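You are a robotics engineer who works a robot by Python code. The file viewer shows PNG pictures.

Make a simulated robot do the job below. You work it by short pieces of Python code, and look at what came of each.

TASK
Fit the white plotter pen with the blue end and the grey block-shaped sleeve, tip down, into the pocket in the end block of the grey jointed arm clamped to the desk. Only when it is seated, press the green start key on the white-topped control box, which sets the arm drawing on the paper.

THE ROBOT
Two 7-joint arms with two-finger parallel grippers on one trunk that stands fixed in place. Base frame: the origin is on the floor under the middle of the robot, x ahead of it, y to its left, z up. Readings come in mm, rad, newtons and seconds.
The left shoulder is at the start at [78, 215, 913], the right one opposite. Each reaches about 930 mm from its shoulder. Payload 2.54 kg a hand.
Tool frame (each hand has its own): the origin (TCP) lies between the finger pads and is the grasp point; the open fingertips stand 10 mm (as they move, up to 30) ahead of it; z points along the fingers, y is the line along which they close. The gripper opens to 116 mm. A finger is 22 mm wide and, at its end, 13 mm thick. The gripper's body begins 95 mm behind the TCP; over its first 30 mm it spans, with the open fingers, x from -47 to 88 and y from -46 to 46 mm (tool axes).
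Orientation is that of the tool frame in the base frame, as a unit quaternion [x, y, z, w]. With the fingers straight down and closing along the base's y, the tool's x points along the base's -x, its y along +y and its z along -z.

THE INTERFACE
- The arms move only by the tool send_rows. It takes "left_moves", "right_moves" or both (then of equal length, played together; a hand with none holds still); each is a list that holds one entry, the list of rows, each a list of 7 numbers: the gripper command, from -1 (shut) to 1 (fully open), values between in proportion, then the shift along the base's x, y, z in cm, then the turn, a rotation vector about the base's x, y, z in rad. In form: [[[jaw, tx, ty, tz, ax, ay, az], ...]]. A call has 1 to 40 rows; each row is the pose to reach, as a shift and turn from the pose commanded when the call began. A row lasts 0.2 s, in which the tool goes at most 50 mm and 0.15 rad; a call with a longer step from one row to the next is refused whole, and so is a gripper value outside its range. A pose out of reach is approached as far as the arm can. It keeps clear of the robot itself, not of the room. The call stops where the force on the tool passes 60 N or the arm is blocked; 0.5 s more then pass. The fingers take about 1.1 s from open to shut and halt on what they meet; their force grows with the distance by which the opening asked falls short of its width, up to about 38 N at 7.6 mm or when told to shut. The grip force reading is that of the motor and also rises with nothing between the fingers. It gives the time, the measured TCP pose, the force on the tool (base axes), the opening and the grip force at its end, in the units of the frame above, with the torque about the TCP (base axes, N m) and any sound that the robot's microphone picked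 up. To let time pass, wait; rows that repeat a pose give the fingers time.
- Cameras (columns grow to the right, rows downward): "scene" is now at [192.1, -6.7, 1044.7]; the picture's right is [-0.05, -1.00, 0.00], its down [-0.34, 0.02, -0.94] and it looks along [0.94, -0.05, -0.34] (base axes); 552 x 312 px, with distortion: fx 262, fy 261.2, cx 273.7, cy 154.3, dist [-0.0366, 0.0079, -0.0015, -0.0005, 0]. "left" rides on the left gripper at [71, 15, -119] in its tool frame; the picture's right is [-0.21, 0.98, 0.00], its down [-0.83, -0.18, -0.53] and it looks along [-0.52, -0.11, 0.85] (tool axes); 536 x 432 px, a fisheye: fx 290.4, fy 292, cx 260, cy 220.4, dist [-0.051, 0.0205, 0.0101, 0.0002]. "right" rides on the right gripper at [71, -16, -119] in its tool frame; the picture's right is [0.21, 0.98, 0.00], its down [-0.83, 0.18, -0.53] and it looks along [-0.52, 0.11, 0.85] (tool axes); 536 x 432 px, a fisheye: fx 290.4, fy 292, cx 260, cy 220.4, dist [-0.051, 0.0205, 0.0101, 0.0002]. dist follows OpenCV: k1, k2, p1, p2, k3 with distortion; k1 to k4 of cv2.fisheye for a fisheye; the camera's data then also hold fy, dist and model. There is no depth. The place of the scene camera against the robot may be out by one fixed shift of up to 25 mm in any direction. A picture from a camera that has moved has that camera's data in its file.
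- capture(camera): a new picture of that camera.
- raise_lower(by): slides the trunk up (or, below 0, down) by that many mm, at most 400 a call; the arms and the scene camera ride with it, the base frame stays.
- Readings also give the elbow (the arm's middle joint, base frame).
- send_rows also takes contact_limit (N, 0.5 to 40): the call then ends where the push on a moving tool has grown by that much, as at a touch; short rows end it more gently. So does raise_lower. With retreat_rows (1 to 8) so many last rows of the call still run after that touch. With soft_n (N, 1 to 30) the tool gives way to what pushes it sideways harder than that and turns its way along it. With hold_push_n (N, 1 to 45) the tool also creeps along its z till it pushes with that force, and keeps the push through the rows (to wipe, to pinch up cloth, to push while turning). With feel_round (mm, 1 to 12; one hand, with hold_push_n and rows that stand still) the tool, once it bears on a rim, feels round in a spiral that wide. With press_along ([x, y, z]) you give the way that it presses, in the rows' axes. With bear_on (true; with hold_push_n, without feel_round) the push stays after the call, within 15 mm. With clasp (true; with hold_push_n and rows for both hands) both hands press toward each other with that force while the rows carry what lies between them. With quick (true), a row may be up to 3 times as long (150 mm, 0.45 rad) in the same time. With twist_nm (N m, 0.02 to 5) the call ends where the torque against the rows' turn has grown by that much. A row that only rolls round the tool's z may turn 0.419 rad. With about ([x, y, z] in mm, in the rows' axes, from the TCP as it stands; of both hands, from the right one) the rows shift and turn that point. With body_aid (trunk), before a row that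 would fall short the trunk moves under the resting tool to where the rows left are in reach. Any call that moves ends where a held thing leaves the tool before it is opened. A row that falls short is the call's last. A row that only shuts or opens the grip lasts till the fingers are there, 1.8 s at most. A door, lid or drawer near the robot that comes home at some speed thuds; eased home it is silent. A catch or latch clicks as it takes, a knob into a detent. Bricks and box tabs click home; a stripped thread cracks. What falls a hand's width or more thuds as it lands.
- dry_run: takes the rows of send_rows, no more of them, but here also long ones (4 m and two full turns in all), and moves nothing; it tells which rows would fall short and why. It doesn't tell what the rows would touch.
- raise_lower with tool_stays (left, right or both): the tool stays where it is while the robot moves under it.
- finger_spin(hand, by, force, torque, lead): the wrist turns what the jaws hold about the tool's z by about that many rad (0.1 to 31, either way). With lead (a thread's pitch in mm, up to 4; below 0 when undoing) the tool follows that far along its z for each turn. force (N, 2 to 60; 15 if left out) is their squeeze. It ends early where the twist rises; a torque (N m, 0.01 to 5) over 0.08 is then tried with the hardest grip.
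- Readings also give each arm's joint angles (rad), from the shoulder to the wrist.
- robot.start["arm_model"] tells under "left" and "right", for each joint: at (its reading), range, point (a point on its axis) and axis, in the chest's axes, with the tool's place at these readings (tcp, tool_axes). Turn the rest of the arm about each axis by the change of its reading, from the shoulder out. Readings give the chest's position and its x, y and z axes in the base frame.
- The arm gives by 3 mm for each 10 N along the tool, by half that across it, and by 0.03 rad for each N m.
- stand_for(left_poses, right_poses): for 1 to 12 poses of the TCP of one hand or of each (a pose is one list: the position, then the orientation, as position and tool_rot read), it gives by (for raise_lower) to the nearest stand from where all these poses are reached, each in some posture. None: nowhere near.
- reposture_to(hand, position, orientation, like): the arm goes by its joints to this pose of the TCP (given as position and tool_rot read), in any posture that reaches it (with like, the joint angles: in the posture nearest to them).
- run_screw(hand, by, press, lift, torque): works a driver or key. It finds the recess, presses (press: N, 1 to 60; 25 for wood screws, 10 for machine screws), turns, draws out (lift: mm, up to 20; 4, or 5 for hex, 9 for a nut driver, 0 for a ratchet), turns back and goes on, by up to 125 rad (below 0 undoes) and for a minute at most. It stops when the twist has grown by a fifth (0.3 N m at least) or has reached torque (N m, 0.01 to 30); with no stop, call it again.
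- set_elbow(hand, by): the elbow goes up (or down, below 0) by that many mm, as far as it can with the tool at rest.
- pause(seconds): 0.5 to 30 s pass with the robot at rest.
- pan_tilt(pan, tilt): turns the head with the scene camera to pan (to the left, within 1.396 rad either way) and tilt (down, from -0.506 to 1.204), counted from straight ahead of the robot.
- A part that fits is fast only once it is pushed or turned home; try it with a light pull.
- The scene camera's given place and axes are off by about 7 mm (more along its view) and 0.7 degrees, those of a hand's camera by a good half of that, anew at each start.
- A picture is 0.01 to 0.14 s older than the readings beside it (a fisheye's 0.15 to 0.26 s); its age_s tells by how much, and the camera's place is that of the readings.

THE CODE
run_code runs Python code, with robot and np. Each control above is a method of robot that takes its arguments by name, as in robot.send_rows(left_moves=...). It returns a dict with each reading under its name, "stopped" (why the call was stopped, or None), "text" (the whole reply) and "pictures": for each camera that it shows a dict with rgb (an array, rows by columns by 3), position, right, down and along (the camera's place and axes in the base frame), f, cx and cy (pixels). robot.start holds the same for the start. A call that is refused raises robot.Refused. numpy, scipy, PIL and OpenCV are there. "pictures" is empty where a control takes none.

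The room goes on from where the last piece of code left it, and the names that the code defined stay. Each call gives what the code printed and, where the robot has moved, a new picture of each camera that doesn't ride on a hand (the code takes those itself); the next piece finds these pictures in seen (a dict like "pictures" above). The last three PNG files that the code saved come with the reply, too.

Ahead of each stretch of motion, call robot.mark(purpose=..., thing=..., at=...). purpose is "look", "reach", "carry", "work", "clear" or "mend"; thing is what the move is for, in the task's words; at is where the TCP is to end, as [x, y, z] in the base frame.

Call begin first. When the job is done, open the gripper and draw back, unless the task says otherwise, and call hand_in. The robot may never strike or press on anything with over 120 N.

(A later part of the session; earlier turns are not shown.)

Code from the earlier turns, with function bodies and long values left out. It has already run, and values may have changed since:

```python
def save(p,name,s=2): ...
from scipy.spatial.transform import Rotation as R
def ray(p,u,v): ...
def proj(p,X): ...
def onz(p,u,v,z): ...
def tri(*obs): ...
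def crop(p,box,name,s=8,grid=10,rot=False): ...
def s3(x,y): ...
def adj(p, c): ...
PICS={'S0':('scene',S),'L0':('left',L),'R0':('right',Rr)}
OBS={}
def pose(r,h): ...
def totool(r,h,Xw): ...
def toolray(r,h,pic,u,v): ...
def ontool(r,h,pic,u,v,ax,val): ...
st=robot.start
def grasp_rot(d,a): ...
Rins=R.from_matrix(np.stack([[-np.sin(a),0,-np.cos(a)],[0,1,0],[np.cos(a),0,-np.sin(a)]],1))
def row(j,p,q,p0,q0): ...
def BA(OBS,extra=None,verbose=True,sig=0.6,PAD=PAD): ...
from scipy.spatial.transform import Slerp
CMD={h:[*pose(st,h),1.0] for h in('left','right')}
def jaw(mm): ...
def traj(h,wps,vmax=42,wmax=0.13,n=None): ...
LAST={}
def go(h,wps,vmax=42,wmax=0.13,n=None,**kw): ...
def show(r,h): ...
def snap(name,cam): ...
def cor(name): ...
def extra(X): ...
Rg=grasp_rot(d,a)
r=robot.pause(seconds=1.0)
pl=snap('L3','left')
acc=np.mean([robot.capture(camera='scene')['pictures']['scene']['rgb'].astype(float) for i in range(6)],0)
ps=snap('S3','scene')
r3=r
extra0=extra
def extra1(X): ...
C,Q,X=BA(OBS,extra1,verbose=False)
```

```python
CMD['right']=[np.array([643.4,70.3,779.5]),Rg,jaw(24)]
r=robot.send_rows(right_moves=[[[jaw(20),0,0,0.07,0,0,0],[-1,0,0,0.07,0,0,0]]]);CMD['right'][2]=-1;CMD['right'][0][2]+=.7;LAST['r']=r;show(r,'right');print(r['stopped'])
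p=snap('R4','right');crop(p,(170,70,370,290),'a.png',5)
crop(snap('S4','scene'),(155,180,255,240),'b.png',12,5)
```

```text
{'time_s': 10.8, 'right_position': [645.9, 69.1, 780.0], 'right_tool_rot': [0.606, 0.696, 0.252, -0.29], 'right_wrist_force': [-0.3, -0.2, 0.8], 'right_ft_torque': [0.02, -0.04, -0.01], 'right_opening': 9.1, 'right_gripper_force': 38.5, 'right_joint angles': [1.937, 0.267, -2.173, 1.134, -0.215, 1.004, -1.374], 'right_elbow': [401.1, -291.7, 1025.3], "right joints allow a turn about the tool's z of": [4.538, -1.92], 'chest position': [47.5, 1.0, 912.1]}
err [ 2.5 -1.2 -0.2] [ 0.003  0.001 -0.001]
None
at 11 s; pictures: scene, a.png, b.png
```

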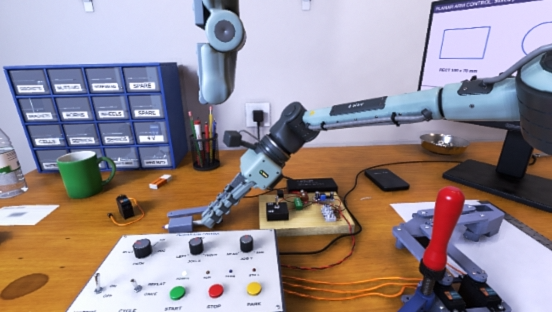

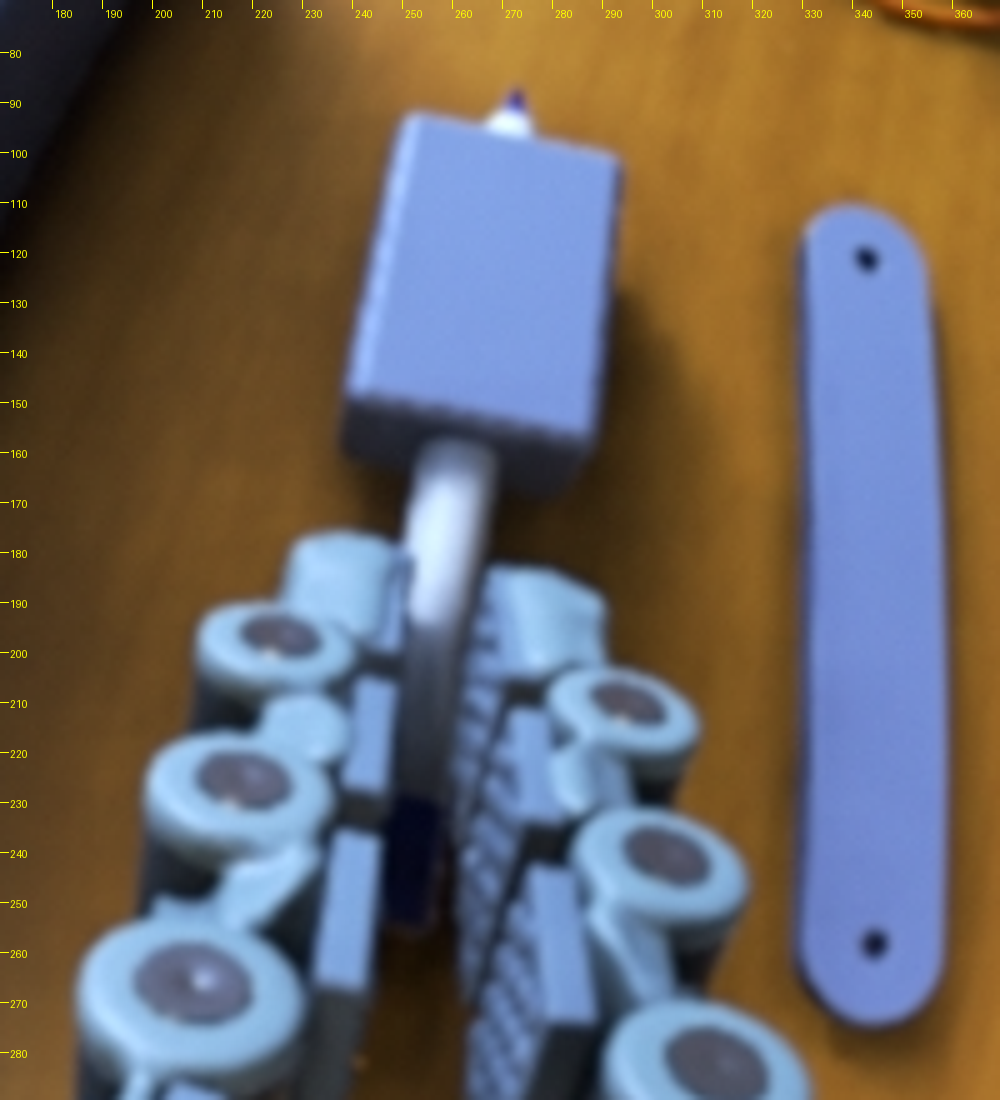

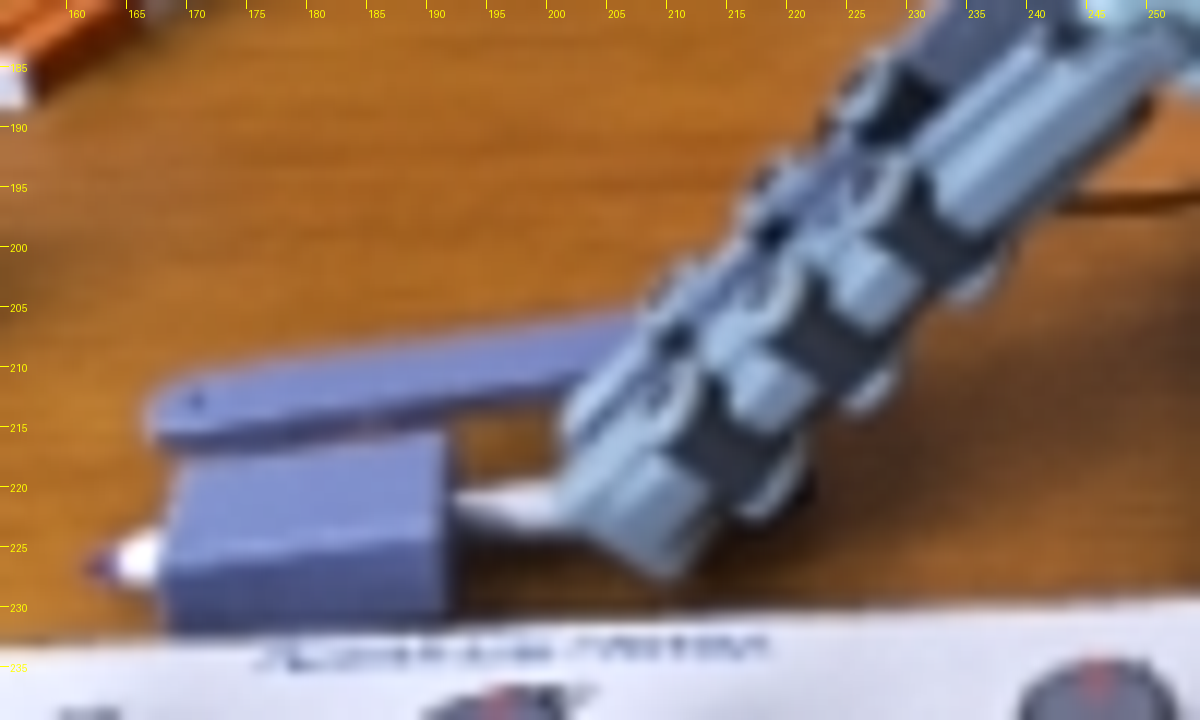

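```python
r4=r
def extra2(X):
    T={k:totool(r3,'right',X[k]) for k in('dn1','dn2','dn3','df1','df2')}
    return extra1(X)+[(T[k][0]-11.3)/.4 for k in T]+[(X['knot'][2]-751)/1.0]
C2,Q2,X2=BA(OBS,extra2,verbose=False);print(C2)
for k in['tip','blue end','sl1','sl2','sl3','sl4','knot','dn1','green','scrA']: print(k,X2[k],totool(r3,'right',X2[k]),[(n,(proj(Q2[n],X2[k])[0]-[u,v]).round(1).tolist()) for n,u,v in OBS[k]])
for QQ,z in((Q,799),(Q2,804)):
    print(z,[onz(QQ['S0'],u,v,z).round(1) for u,v in [(484.5,205.5),(492.7,211),(477.3,211.4),(470.5,205.8)]])
sl=Slerp([0,1],R.concatenate([Rg,Rins]));print((Rins*Rg.inv()).magnitude())
lift=np.array([645,62,850.])
robot.mark(purpose='carry',thing='white plotter pen',at=[557,-411,930])
r=go('right',[(lift,Rg,-1)],vmax=30)
p=snap('R5','right');crop(p,(170,70,370,290),'a.png',5)
```

```text
[[ 10.141 -14.928   9.798   0.      0.009   0.014]
 [  1.663  -0.592  -2.34   -0.001   0.001  -0.005]
 [  3.041  -2.877   0.15    0.007   0.002   0.002]]
tip [630.839 168.138 760.545] [56.994 -1.376 84.308] [('S0', [0.2, -0.2]), ('L0', [0.3, 0.1]), ('R1', [-0.0, 0.1]), ('R2', [-0.2, -0.2]), ('R3', [0.0, 0.3]), ('S3', [-0.3, -0.2]), ('L3', [0.3, -0.1])]
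blue end [646.751  56.485 759.137] [-23.467  -1.009   5.267] [('S0', [0.1, 0.0]), ('L0', [0.6, 0.1]), ('R0', [0.5, -0.1]), ('R1', [0.2, 0.1]), ('R2', [-0.0, 0.9]), ('R3', [-0.2, -0.4])]
sl1 [618.453 152.44  768.251] [ 52.705 -15.813  69.064] [('S0', [-0.3, 0.1]), ('L0', [-0.4, -0.4]), ('R1', [0.2, 0.7]), ('R2', [-0.3, 0.0]), ('R3', [0.2, -0.3]), ('S3', [-0.3, -0.0])]
sl2 [623.968 110.902 768.11 ] [ 23.081 -16.078  39.429] [('S0', [-0.6, -0.6]), ('L0', [-0.7, 0.0]), ('R1', [0.2, -0.7]), ('R2', [-0.1, 0.3]), ('R3', [-0.1, 0.2]), ('S3', [-0.7, -0.2])]
sl3 [652.644 115.574 768.274] [23.687 12.968 39.776] [('S0', [0.2, -0.2]), ('L0', [-0.1, -0.1]), ('R1', [-0.1, -0.2]), ('R2', [0.1, -0.1]), ('R3', [0.1, 0.2]), ('S3', [-0.0, 0.1]), ('L3', [-0.1, -0.3])]
sl4 [646.517 156.718 768.231] [52.963 12.573 69.325] [('S0', [-0.1, 0.5]), ('L0', [-0.3, 0.2]), ('R1', [0.1, 0.4]), ('R2', [0.1, -0.3]), ('R3', [-0.0, -0.2]), ('L3', [-0.2, 0.0])]
knot [511.349 329.913 749.806] [173.827 -97.412 217.317] [('S0', [0.1, -0.4]), ('R0', [0.3, 0.5]), ('R1', [-0.5, -0.3])]
dn1 [620.433  74.424 786.809] [ 11.234 -24.622   0.966] [('R3', [0.1, -0.1]), ('S3', [0.5, 0.0]), ('L3', [-0.0, -0.0])]
green [447.471  85.454 793.013] [  40.052 -194.415   21.353] [('S0', [-0.1, 0.1]), ('L0', [-0.2, -0.1]), ('R0', [-0.1, 0.2]), ('R1', [0.0, -0.1])]
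scrA [ 551.687 -389.867  806.119] [-292.452 -156.74  -332.178] [('S0', [0.1, -0.1]), ('L0', [0.2, -0.1])]
799 [array([ 585.2, -424.7,  799. ]), array([ 566.7, -424.2,  799. ]), array([ 568.3, -396.1,  799. ]), array([ 586.9, -398.4,  799. ])]
804 [array([ 583.9, -424.5,  804. ]), array([ 565.4, -424. ,  804. ]), array([ 567., -396.,  804.]), array([ 585.6, -398.3,  804. ])]
2.0157707633349493
5 rows; stopped None
{'time_s': 12.3, 'right_position': [645.4, 61.3, 850.4], 'right_tool_rot': [0.607, 0.696, 0.251, -0.29], 'right_wrist_force': [0.9, -0.9, -0.3], 'right_ft_torque': [-0.01, 0.02, -0.01], 'right_opening': 9.1, 'right_gripper_force': 37.7, 'right_joint angles': [2.035, 0.271, -2.154, 1.093, -0.197, 1.114, -1.312], 'right_elbow': [389.2, -290.7, 1055.3], "right joints allow a turn about the tool's z of": [4.538, -1.92], 'chest position': [47.9, -0.4, 913.4]}
err [ 0.4 -0.7  0.4] [ 0.001  0.003 -0.002]
at 12 s; pictures: scene, a.png
```

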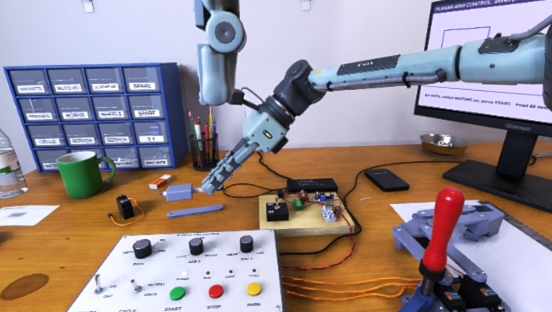

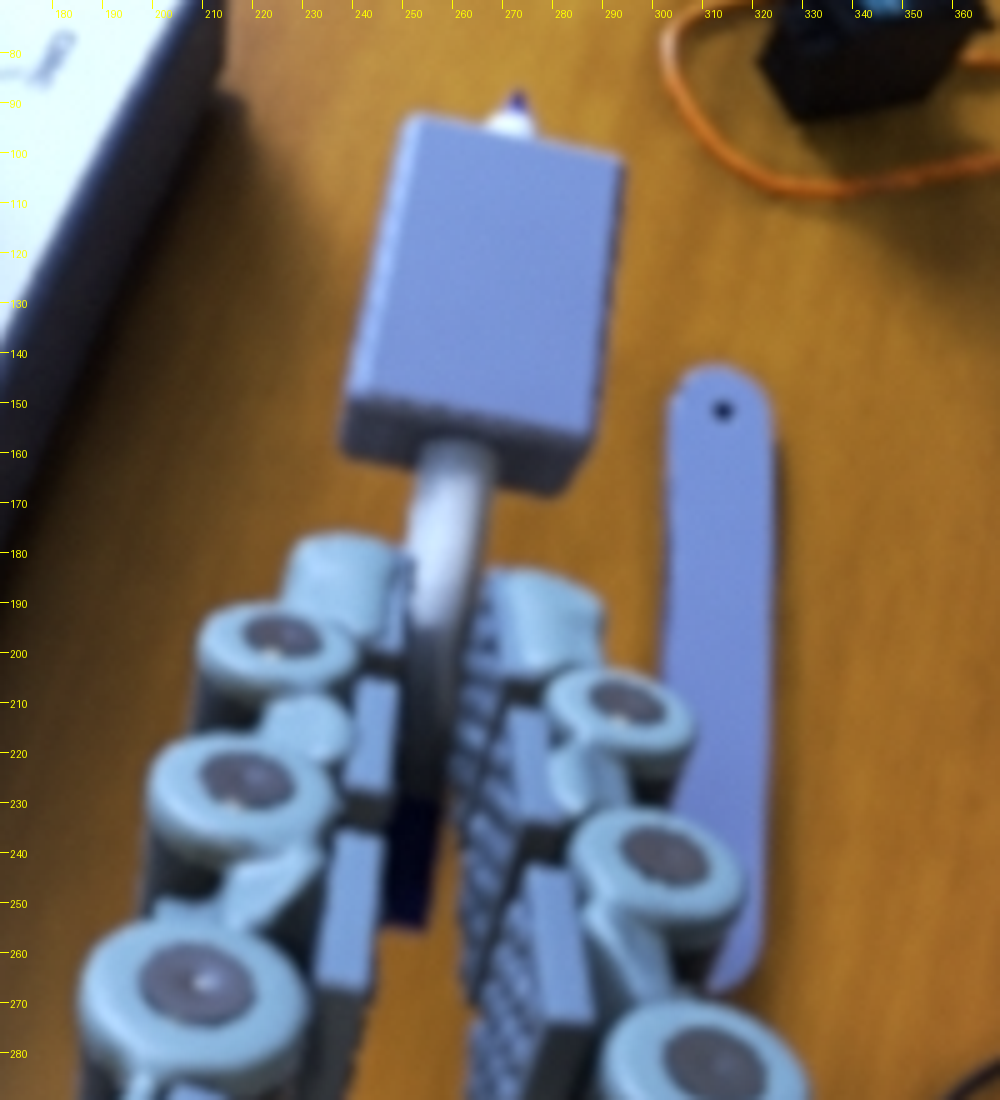

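```python
C,Q,X=C2,Q2,X2
tip_t=np.array([56.6,-0.9,84.7])
Ri=R.from_euler('z',-2,degrees=True)*Rins
sl=Slerp([0,1],R.concatenate([Rg,Ri]))
hov=np.array([572,-411,850.])-Ri.apply(tip_t);print(hov)
wps=[([640,-40,965],sl(0.27),-1),([615,-220,1010],sl(0.65),-1),([570,-375,985],sl(0.95),-1),(hov,Ri,-1)]
rows=traj('right',wps)
p0,q0,_=CMD['right']
kp=np.array([tip_t,[88,0,-95],[88,0,-135],[-47,0,-100],[0,46,-100],[0,-46,-100],[0,0,-235]])
for rw in rows:
    P=p0+np.array(rw[1:4])*10;q=R.from_rotvec(rw[4:])*q0;W=P+q.apply(kp)
    dh=min(np.linalg.norm(w-[423,-208,min(w[2],925)]) for w in W)
    print(P.round(),'low',W[:,2].min().round(),'handle',round(dh),'maxx',W[:,0].max().round())
t=robot.dry_run(right_moves=[rows])['text'];print(t)
if t=='every row is in reach':
    robot.mark(purpose='carry',thing='white plotter pen',at=list(map(float,hov)))
    r=go('right',wps)
    p=snap('R6','right');save(p,'a.png',2)
    crop(snap('S6','scene'),(380,80,552,260),'b.png',6)
```

```text
[ 552.174 -409.407  949.914]
[645.  55. 862.] low 839.0 handle 264 maxx 700.0
[645.  40. 885.] low 857.0 handle 256 maxx 698.0
[644.  16. 917.] low 880.0 handle 248 maxx 694.0
[642.  -9. 944.] low 898.0 handle 243 maxx 688.0
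[640. -35. 962.] low 909.0 handle 238 maxx 680.0
[638. -62. 975.] low 913.0 handle 232 maxx 671.0
[635. -92. 986.] low 917.0 handle 227 maxx 660.0
[ 631. -122.  995.] low 919.0 handle 224 maxx 649.0
[ 627. -153. 1003.] low 920.0 handle 209 maxx 641.0
[ 621. -185. 1008.] low 920.0 handle 189 maxx 631.0
[ 616. -217. 1010.] low 917.0 handle 177 maxx 620.0
[ 609. -250. 1009.] low 912.0 handle 158 maxx 606.0
[ 600. -285. 1006.] low 906.0 handle 145 maxx 595.0
[ 590. -319. 1000.] low 899.0 handle 145 maxx 592.0
[ 579. -352.  992.] low 891.0 handle 158 maxx 588.0
[ 567. -382.  981.] low 880.0 handle 179 maxx 582.0
[ 557. -401.  961.] low 861.0 handle 192 maxx 576.0
[ 552. -409.  950.] low 850.0 handle 190 maxx 572.0
every row is in reach
18 rows; stopped None
{'time_s': 16.4, 'right_position': [552.2, -409.9, 950.0], 'right_tool_rot': [0.019, 0.923, -0.008, 0.383], 'right_wrist_force': [1.1, 0.3, -0.4], 'right_ft_torque': [-0.01, -0.03, -0.01], 'right_opening': 9.1, 'right_gripper_force': 37.9, 'right_joint angles': [2.581, 1.419, -2.037, 1.965, -1.66, 1.347, -2.562], 'right_elbow': [122.9, -559.3, 967.1], "right joints allow a turn about the tool's z of": [5.585, -0.349], 'chest position': [48.2, 0.6, 912.3]}
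err [ 0.026 -0.493  0.086] [-0.    -0.001 -0.006]
at 16 s; pictures: scene, a.png, b.png
```

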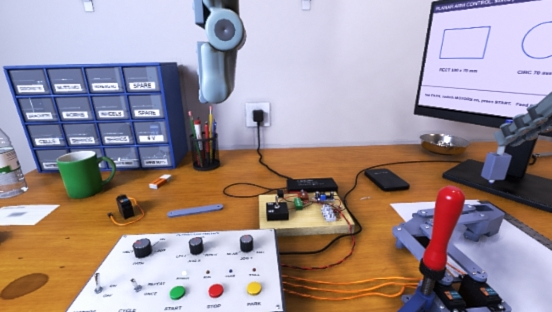

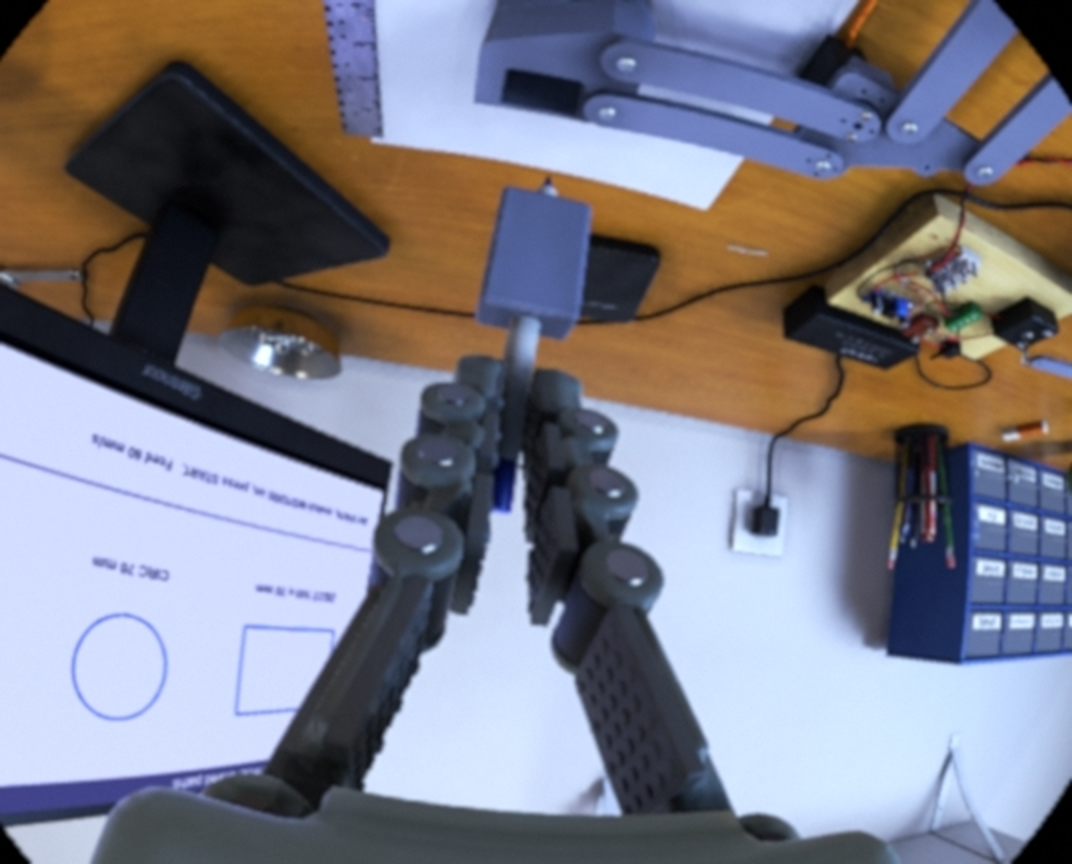

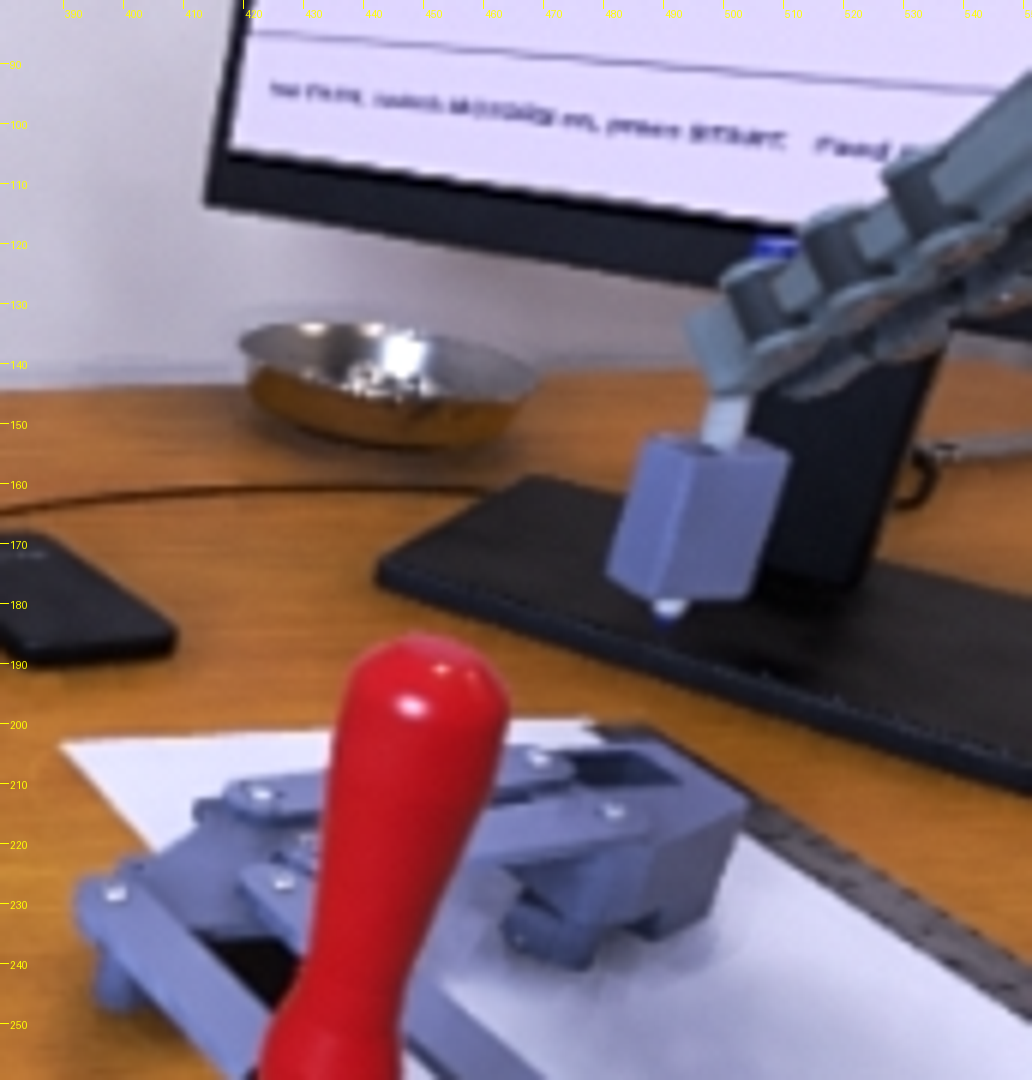

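```python
r6=r
def avgsnap(name,cam,n=6):
    acc=np.mean([robot.capture(camera=cam)['pictures'][cam]['rgb'].astype(float) for i in range(n)],0)
    p=snap(name,cam);p['rgb']=acc.round().astype(np.uint8);return p
def bright(p,g=0.6):
    q=dict(p);q['rgb']=(255*(p['rgb']/255.)**g).astype(np.uint8);return q
p=avgsnap('R6','right');ps=avgsnap('S6','scene')
crop(bright(p),(230,10,330,110),'a.png',11,5)
crop(p,(370,20,520,130),'b.png',8,5)
crop(bright(ps,.8),(455,145,525,230),'c.png',13,5)
```

```text
at 16 s; pictures: a.png, b.png, c.png
```

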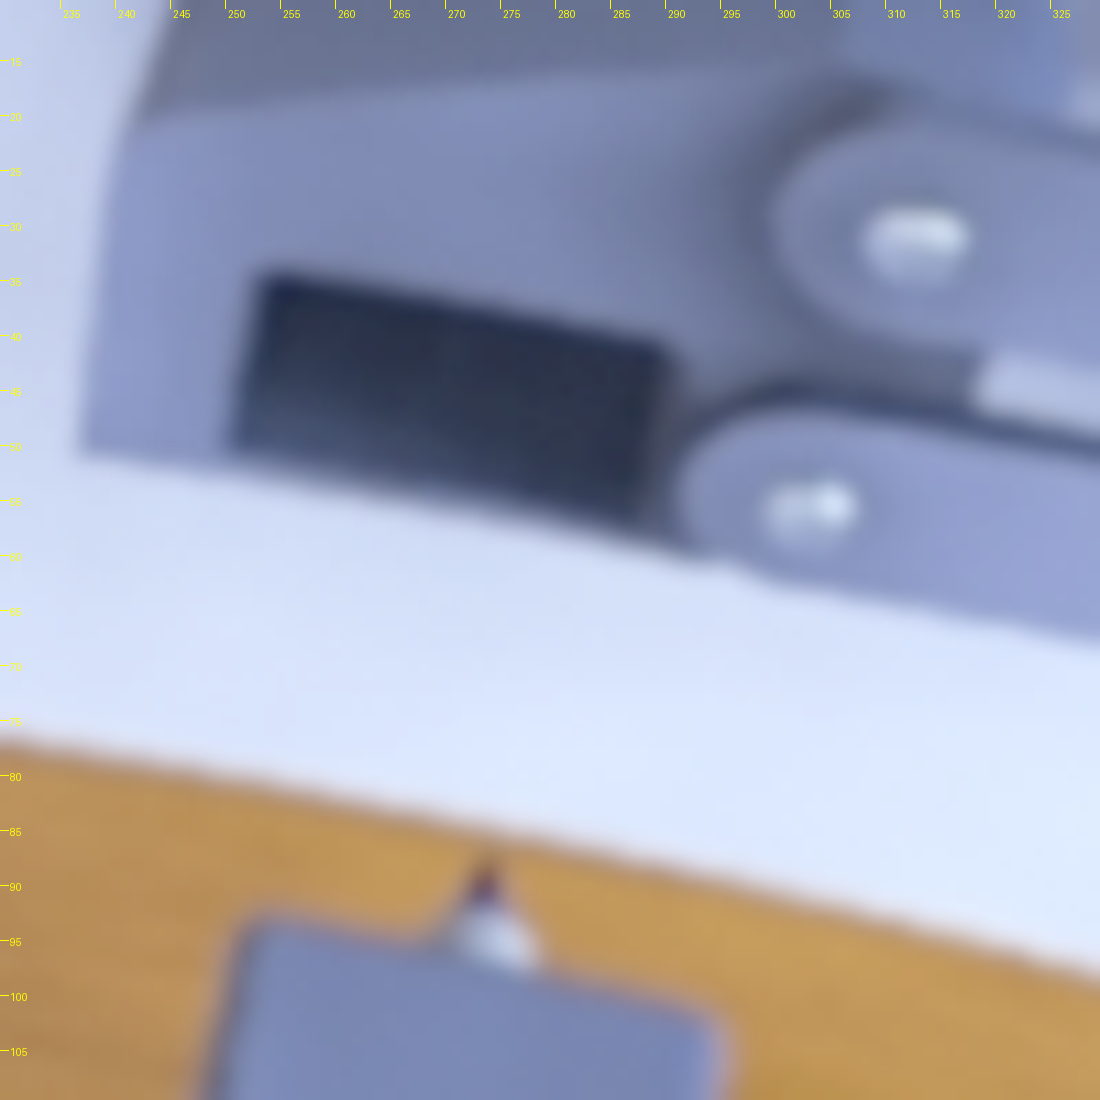

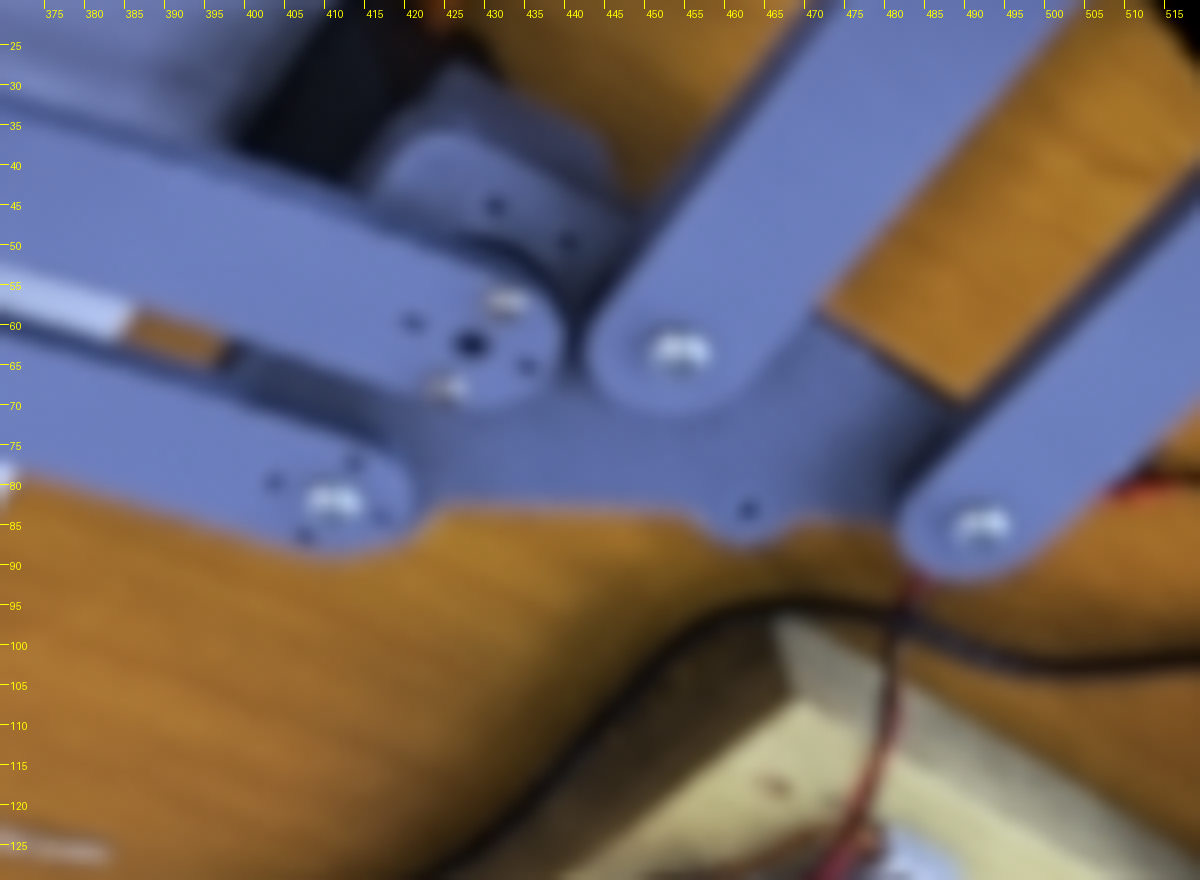

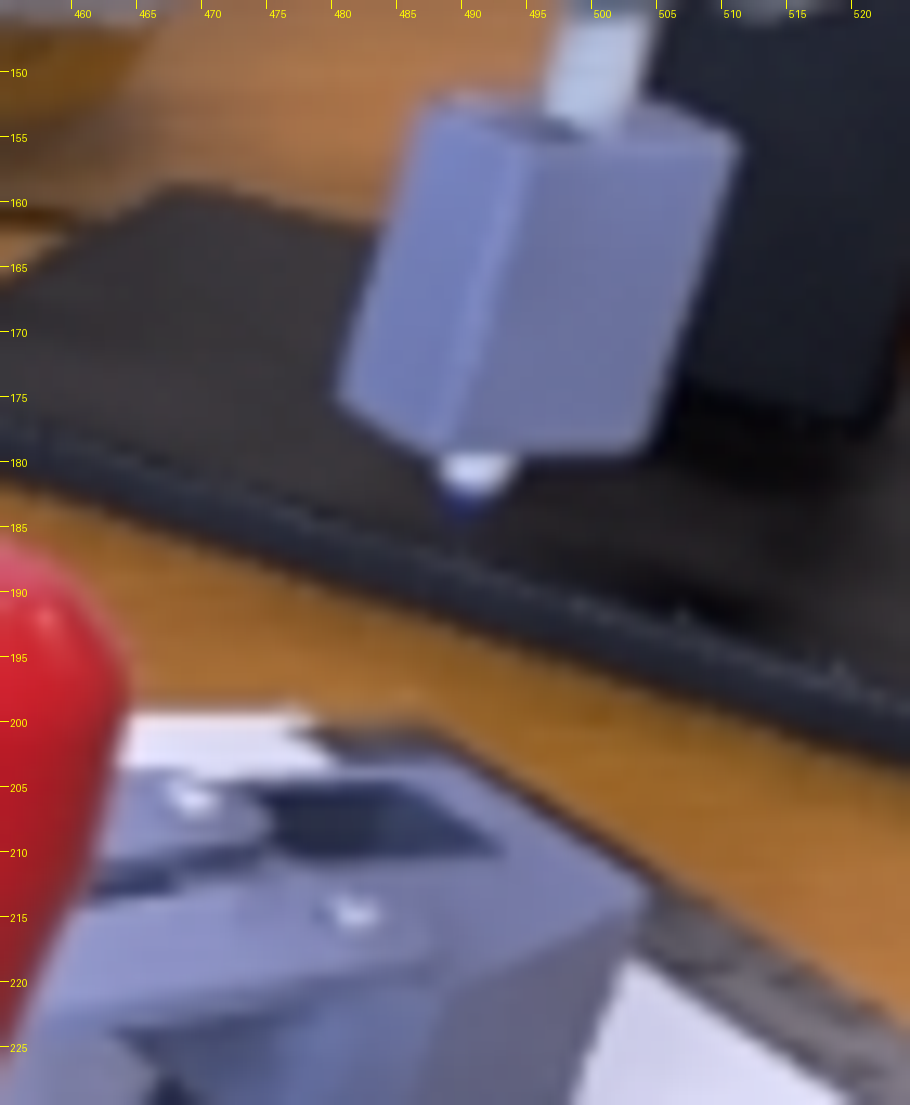

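```python
for k,o in {'scr1':[(492.3,85),(398.6,228.4)],'scr2':[(454.4,63.3),(426.6,226.5)],'scr3':[(411.3,82),(422.6,211.7)],'paper':[(353.5,104.5),(389.3,203.5)],'scrA':[(312.8,31.7),(481.4,214.8)],
 'scrB':[(303,56),(469,205.7)],'pNR':[(252.8,33.8),(493.8,210.2)],'pNL':[(290.5,40.7),(477.3,210.5)],'pFR':[(250.3,50.8),(485,204.4)],'bNR':[(241,20.7),(504.5,213.2)],'bFR':[(236.5,51),(489,202.5)],
 'h1':[(250.7,91.7),(504.3,179.3)],'h2':[(239,148),(511.5,155.5)],'h3':[(289,157),(495,156)],'h4':[(295.3,101.3),(488.5,180)],'htip':[(273.7,87.3),(489.7,184.5)]}.items():
    OBS.setdefault(k,[]);OBS[k]+=[('R6',*o[0]),('S6',*o[1])]
OBS['clip'].append(('R6',373.5,125))
def extra3(X):
    e=extra2(X)+[(X[k][2]-X['pNR'][2])/.3 for k in('pNL','pFR','bNR','bFR')]+[(X['scrA'][2]-X['scrB'][2])/.4]
    for i in '1234': e+=list((totool(r6,'right',X['h'+i])-totool(r4,'right',X['sl'+i]+[.5,0,0]))/.7)
    return e
C,Q,X=BA(OBS,extra3,verbose=False);print(C)
for k in['scr1','scr2','scr3','paper','scrA','scrB','pNR','pNL','pFR','bNR','bFR','h1','h2','h3','h4','htip','green']: print(k,X[k].round(1),[(n,(proj(Q[n],X[k])[0]-[u,v]).round(1).tolist()) for n,u,v in OBS[k]])
zt=X['pNR'][2]
for uv in[(252.8,33.8),(290.5,40.7),(250.3,50.8),(287.5,57.5),(236.5,51),(292,60.3)]: print(onz(Q['R6'],*uv,zt).round(1))
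```

```text
[[  9.17  -14.819  10.23   -0.002   0.011   0.014]
 [  1.693  -1.395  -1.68   -0.001   0.001  -0.005]
 [  3.069  -3.648   0.828   0.005   0.001   0.003]]
scr1 [ 531.  -232.2  803.2] [('S0', [-0.3, 0.1]), ('R0', [-0.3, -0.1]), ('R6', [0.0, 0.1]), ('S6', [0.0, 0.1])]
scr2 [ 531.4 -278.3  803.2] [('S0', [0.2, 0.0]), ('R0', [-0.1, -0.0]), ('R6', [0.0, 0.1]), ('S6', [-0.3, 0.1])]
scr3 [ 571.6 -297.4  803. ] [('S0', [-0.0, 0.3]), ('R0', [-0.2, -0.1]), ('R6', [-0.0, 0.4]), ('S6', [0.1, 0.5])]
paper [ 690.1 -304.3  749.2] [('S0', [-0.6, 0.3]), ('R0', [-0.1, -1.0]), ('L0', [0.2, 0.2]), ('R6', [-0.3, 0.2]), ('S6', [-0.0, 0.1])]
scrA [ 552.6 -391.4  803.8] [('S0', [-0.0, -0.0]), ('L0', [0.3, -0.0]), ('R6', [-0.0, -0.1]), ('S6', [0.0, -0.0])]
scrB [ 581.  -392.2  803.7] [('R6', [0.0, 0.3]), ('S6', [0.3, 0.3])]
pNR [ 572.6 -434.8  797.3] [('R6', [-0.0, -0.0]), ('S6', [-0.1, 0.0])]
pNL [ 573.1 -404.4  797.3] [('R6', [0.1, 0.6]), ('S6', [0.7, 0.6])]
pFR [ 592.7 -435.   797.4] [('R6', [-0.1, -0.1]), ('S6', [-0.2, 0.0])]
bNR [ 560.7 -444.9  797.3] [('R6', [0.0, 0.2]), ('S6', [0.2, 0.4])]
bFR [ 595.9 -446.6  797.4] [('R6', [-0.0, 0.2]), ('S6', [0.1, 0.7])]
h1 [ 565.  -425.6  864.4] [('R6', [0.1, -0.7]), ('S6', [-0.2, -0.8])]
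h2 [ 565.1 -425.4  906.2] [('R6', [-0.0, -0.4]), ('S6', [0.1, -0.4])]
h3 [ 565.8 -396.6  905.7] [('R6', [-0.0, -0.3]), ('S6', [-0.1, -0.1])]
h4 [ 565.9 -396.9  864.3] [('R6', [-0.2, -0.9]), ('S6', [-0.6, -0.9])]
htip [ 573.8 -411.4  850.2] [('R6', [0.0, -0.2]), ('S6', [-0.1, -0.4])]
green [447.5  85.7 792.2] [('S0', [0.0, 0.1]), ('L0', [-0.1, 0.0]), ('R0', [0.0, 0.2]), ('R1', [-0.0, -0.1])]
[ 572.6 -434.7  797.3]
[ 572.4 -404.7  797.3]
[ 592.8 -434.9  797.3]
[ 592.5 -403.3  797.3]
[ 595.6 -446.6  797.3]
[ 594.7 -399.   797.3]
at 16 s; pictures: none, as the robot has not moved
```

```python
pm,qm=pose(r6,'right')
slc_w=np.array([574.4,-411.2,864.3]); slc_t=qm.inv().apply(slc_w-pm);print(slc_t)
Ri2=R.from_euler('z',0.2,degrees=True)*Rins
tgt=np.array([582.5,-419.6,805.5])-Ri2.apply(slc_t);print(tgt)
robot.mark(purpose='carry',thing='white plotter pen',at=list(map(float,tgt)))
r=go('right',[(tgt+[-1,1,28],Ri2,-1),(tgt,Ri2,-1)],vmax=16)
r7=r
p=avgsnap('R7','right');ps=avgsnap('S7','scene')
crop(bright(p),(225,50,335,170),'a.png',9,5)
crop(bright(ps,.8),(455,165,525,230),'c.png',14,5)
save(p,'b.png',2)
```

```text
[44.973 -0.365 76.265]
[ 560.372 -419.312  891.228]
6 rows; stopped None
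{'time_s': 18.0, 'right_position': [561.8, -421.0, 889.0], 'right_tool_rot': [-0.003, 0.924, 0.001, 0.383], 'right_wrist_force': [-0.2, 0.5, 0.0], 'right_ft_torque': [-0.03, -0.02, 0.04], 'right_opening': 9.1, 'right_gripper_force': 37.6, 'right_joint angles': [2.477, 1.508, -2.066, 2.005, -1.726, 1.225, -2.623], 'right_elbow': [110.9, -562.2, 937.8], "right joints allow a turn about the tool's z of": [5.585, -0.349], 'chest position': [48.2, 0.5, 912.3]}
err [ 1.428 -1.688 -2.228] [-0.    -0.     0.003]
at 18 s; pictures: scene, a.png, c.png, b.png
```

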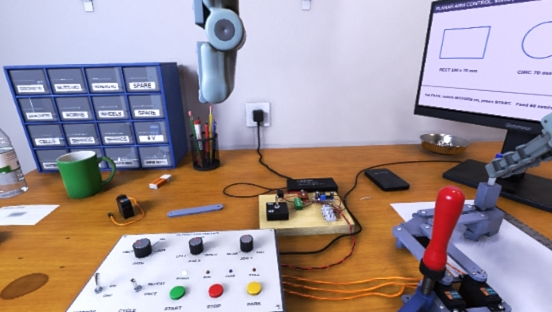

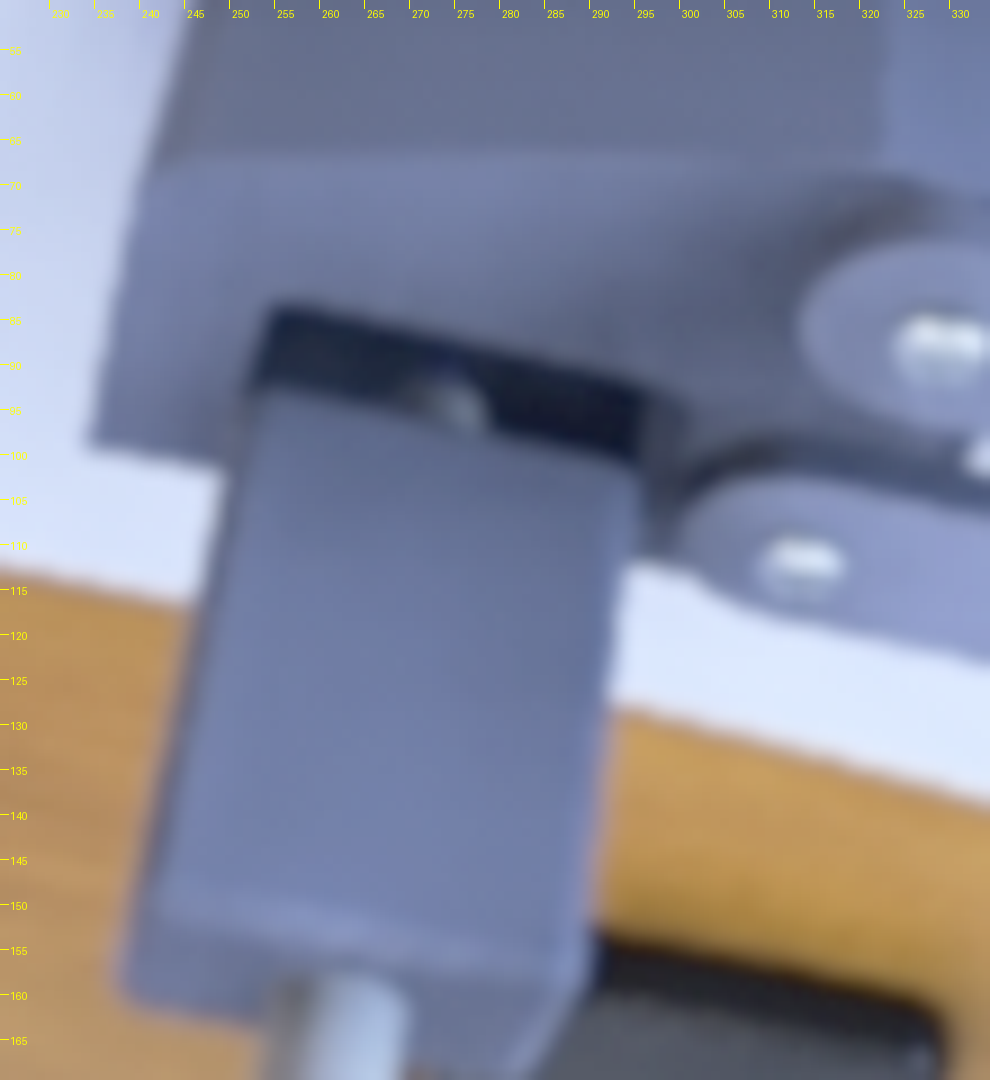

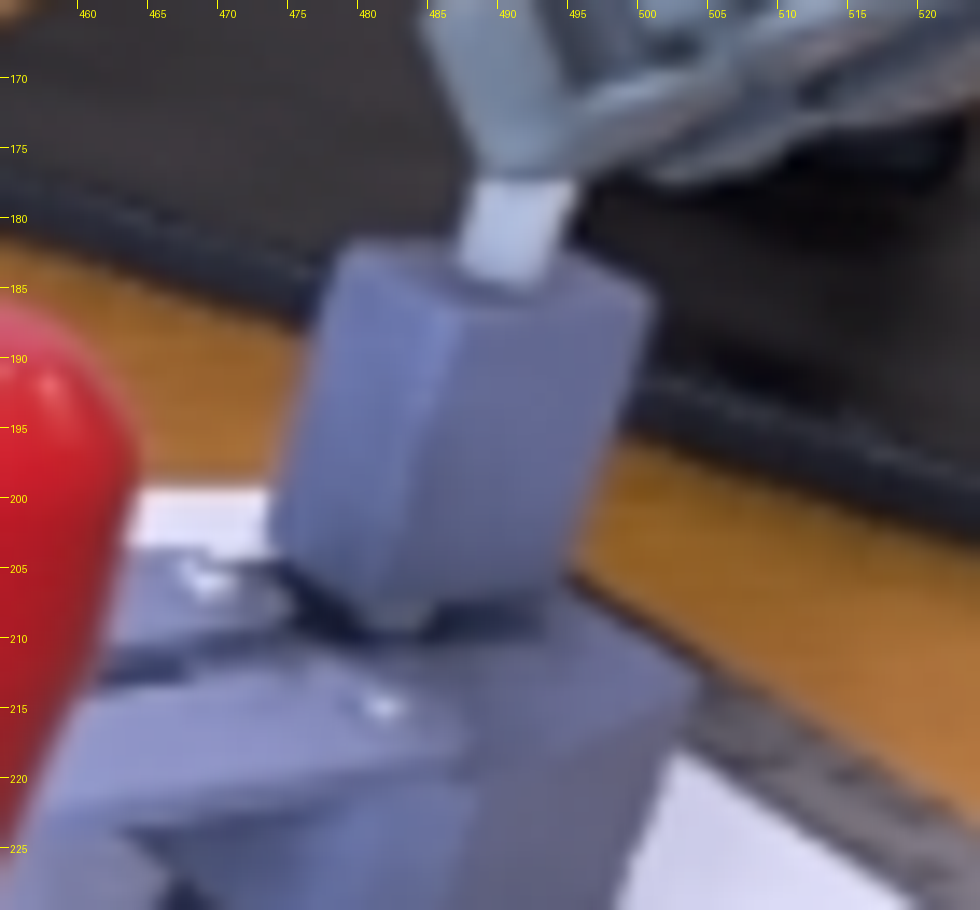

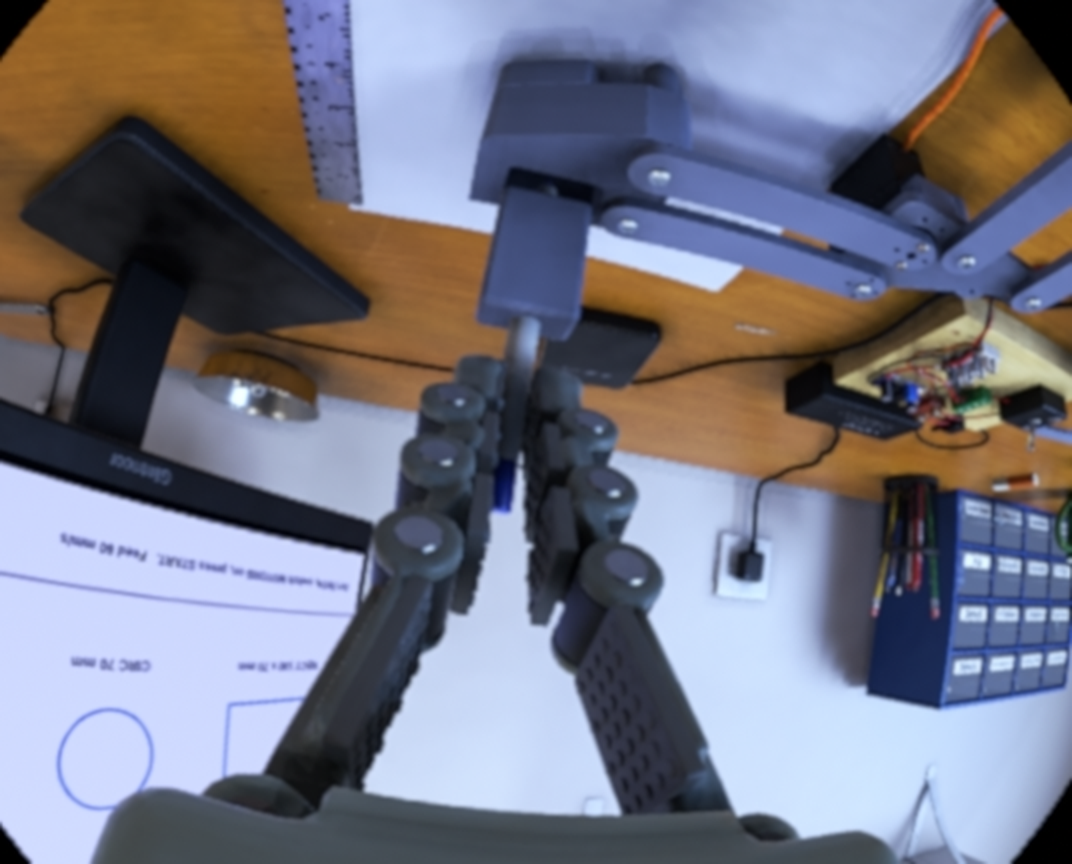

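```python
for k,o in {'scrA':[(329.3,88.3),(481.4,214.8)],'scrB':[(313.6,112.3),(469,205.7)],'pNR':[(254.5,82.7),None],'pNL':[(297,92.3),None],'bNR':[(240.7,68.3),(504.7,213.2)],'bFR':[(233.7,99),None],
  'scr1':[(516.5,151.3),(398.6,228.4)],'scr2':[(483.3,131),(426.6,226.5)],'scr3':[(432,144.7),(422.6,211.7)],'paper':[(361,145.5),(389.3,203.5)],'clip':[(376.5,164.3),None],
  'i1':[(250.7,91.7),(494.3,206.7)],'i2':[(239,148),(501.5,185.7)],'i3':[(289,157),(486,186.5)],'i4':[(295.3,101.3),(480.7,207.7)]}.items():
    OBS.setdefault(k,[]);OBS[k]+=[('R7',*o[0])]+([('S7',*o[1])] if o[1] else [])
def extra4(X):
    e=extra3(X)
    for i in '1234': e+=list((totool(r6,'right',X['h'+i])-totool(r7,'right',X['i'+i]))/.4)
    return e
C,Q,X=BA(OBS,extra4,verbose=False);print(C)
for k in['scr1','scr2','scrA','scrB','pNR','pNL','pFR','bNR','bFR','i1','i2','i3','i4','green']: print(k,X[k].round(1),[(n,(proj(Q[n],X[k])[0]-[u,v]).round(1).tolist()) for n,u,v in OBS[k] if n[1] in '67'])
zt=X['i2'][2]
for uv in[(237.3,160.3),(281.5,169.7),(239,148),(289,157)]: print('top',onz(Q['R7'],*uv,zt).round(1))
# subpixel edges
from scipy.ndimage import map_coordinates
def edge(p,a,b,w=3,n=12,ch=2):
    a=np.array(a,float);b=np.array(b,float);t=(b-a)/np.linalg.norm(b-a);nn=np.array([-t[1],t[0]]);out=[]
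    im=p['rgb'][...,ch].astype(float)**2.2 if False else p['rgb'][...,ch].astype(float)
    s=np.linspace(-w,w,61)
    for f in np.linspace(0,1,n):
        c=a+(b-a)*f;P=c+s[:,None]*nn
        g=np.gradient(map_coordinates(im,[P[:,1],P[:,0]],order=3));g=np.abs(g)**3
        out.append(c+nn*(g@s)/g.sum())
    return np.array(out)
def wl(n,a,b,z,**k):
    W=np.array([onz(Q[n],*e,z) for e in edge(PICS[n][1],a,b,**k)]);m=W.mean(0);u=np.linalg.svd(W-m)[2][0];u=u*np.sign(u[np.argmax(abs(u))])
    return m.round(2),np.degrees(np.arctan2(u[1],u[0])).round(2)
zp=X['pNR'][2]
print('pocket near',wl('R7',(258,83.5),(290,90.5),zp),wl('R6',(256,34.3),(287,40),zp))
print('sleeve near',wl('R7',(256,92.7),(292,100.5),X['i1'][2]),wl('R5',(256,92.7),(290,100.3),0,ch=2)[1])
print('pocket right',wl('R7',(253.8,85),(252.5,89.5),zp),wl('R6',(252.5,37),(250.6,48),zp))
print('pocket left',wl('R7',(296.3,94.5),(295.3,99),zp),wl('R6',(290,43),(288,54),zp))
print('pocket far',wl('R6',(254,51.3),(284,56.5),zp))
```

```text
[[  9.467 -14.702  10.381  -0.002   0.01    0.014]
 [  1.611  -1.454  -1.685  -0.001   0.002  -0.005]
 [  2.932  -4.182   0.73    0.004   0.001   0.002]]
scr1 [ 531.6 -232.1  802.9] [('R6', [-0.3, 0.3]), ('S6', [0.0, 0.0]), ('R7', [0.4, -0.1]), ('S7', [0.1, -0.0])]
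scr2 [ 531.9 -278.3  803. ] [('R6', [-0.2, 0.3]), ('S6', [-0.3, 0.0]), ('R7', [0.2, -0.4]), ('S7', [-0.1, -0.1])]
scrA [ 553.2 -391.3  803.3] [('R6', [-0.0, 0.0]), ('S6', [-0.0, -0.0]), ('R7', [0.0, -0.1]), ('S7', [0.1, -0.1])]
scrB [ 581.8 -392.   803.2] [('R6', [0.1, 0.4]), ('S6', [0.1, 0.3]), ('R7', [-0.1, 0.1]), ('S7', [0.3, 0.2])]
pNR [ 573.5 -434.8  796.6] [('R6', [0.0, -0.0]), ('S6', [-0.2, 0.1]), ('R7', [-0.1, -0.1])]
pNL [ 573.9 -405.6  796.5] [('R6', [-1.3, 0.1]), ('S6', [1.2, 0.7]), ('R7', [1.1, 0.7])]
pFR [ 593.6 -435.1  796.7] [('R6', [-0.1, -0.1]), ('S6', [-0.3, 0.1])]
bNR [ 561.7 -445.   796.7] [('R6', [0.0, 0.5]), ('S6', [-0.0, 0.3]), ('R7', [-0.0, -0.3]), ('S7', [-0.0, 0.2])]
bFR [ 596.6 -446.6  796.6] [('R6', [0.1, -0.0]), ('S6', [0.0, 0.8]), ('R7', [-0.1, 0.2])]
i1 [ 575.6 -435.9  803.1] [('R7', [-0.1, -0.1]), ('S7', [0.1, -0.3])]
i2 [ 575.5 -435.6  845.2] [('R7', [-0.2, -0.1]), ('S7', [-0.3, -0.2])]
i3 [ 575.  -406.5  844.5] [('R7', [-0.4, -0.0]), ('S7', [0.1, 0.2])]
i4 [ 574.7 -407.   803.4] [('R7', [-0.4, -0.2]), ('S7', [-0.6, -0.2])]
green [447.4  85.8 792.2] []
top [ 592.9 -434.9  845.2]
top [ 593.3 -406.4  845.2]
top [ 575.6 -435.4  845.2]
top [ 573.6 -406.5  845.2]
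pocket near (array([ 573.36, -421.83,  796.63]), np.float64(89.84)) (array([ 573.21, -419.82,  796.63]), np.float64(90.14))
sleeve near (array([ 575.66, -420.56,  803.12]), np.float64(91.39)) 8.13
pocket right (array([ 578.6 , -434.82,  796.63]), np.float64(-3.83)) (array([ 583.64, -435.06,  796.63]), np.float64(-2.86))
pocket left (array([ 578.31, -405.85,  796.63]), np.float64(8.16)) (array([ 582.41, -402.99,  796.63]), np.float64(11.25))
pocket far (array([ 595.39, -419.  ,  796.63]), np.float64(90.83))
at 18 s; pictures: none, as the robot has not moved
```

```python
pm,qm=pose(r7,'right')
slc_t=qm.inv().apply(np.array([584.5,-421.2,803.2])-pm);print(slc_t)
POCK=np.array([583.45,-419.8,796.6])
def slv(r):
    p,q=pose(r,'right');return p+q.apply(slc_t)
def step(dxyz,dyaw=0):
    p,q,j=CMD['right'];c=p+q.apply(slc_t)+np.array(dxyz);q2=R.from_euler('z',dyaw,degrees=True)*q
    return (c-q2.apply(slc_t),q2,j)
robot.mark(purpose='carry',thing='white plotter pen',at=[561.0,-419.6,841.0])
r=go('right',[step([-1.1,1.4,-3.5],-1.0)],n=2,contact_limit=4)
print('sleeve-pocket',slv(r)-POCK, (pose(r,'right')[1]*Rins.inv()).as_rotvec(degrees=True))
p=avgsnap('R8','right');crop(bright(p),(225,50,335,170),'a.png',9,5)
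```

```text
[44.657 -0.305 76.698]
2 rows; stopped None
{'time_s': 18.9, 'right_position': [559.3, -417.8, 886.8], 'right_tool_rot': [0.005, 0.924, -0.002, 0.383], 'right_wrist_force': [-0.1, -0.1, 0.4], 'right_ft_torque': [0.01, 0.03, 0.01], 'right_opening': 9.1, 'right_gripper_force': 38.3, 'right_joint angles': [2.47, 1.511, -2.068, 2.023, -1.745, 1.229, -2.594], 'right_elbow': [107.4, -562.5, 934.7], "right joints allow a turn about the tool's z of": [5.585, -0.349], 'chest position': [48.2, 0.5, 912.3]}
err [ 0.02  -0.283 -0.928] [ 0.    -0.     0.003]
sleeve-pocket [-1.456  1.463  4.4  ] [ 0.008 -0.028 -0.617]
at 19 s; pictures: scene, a.png
```

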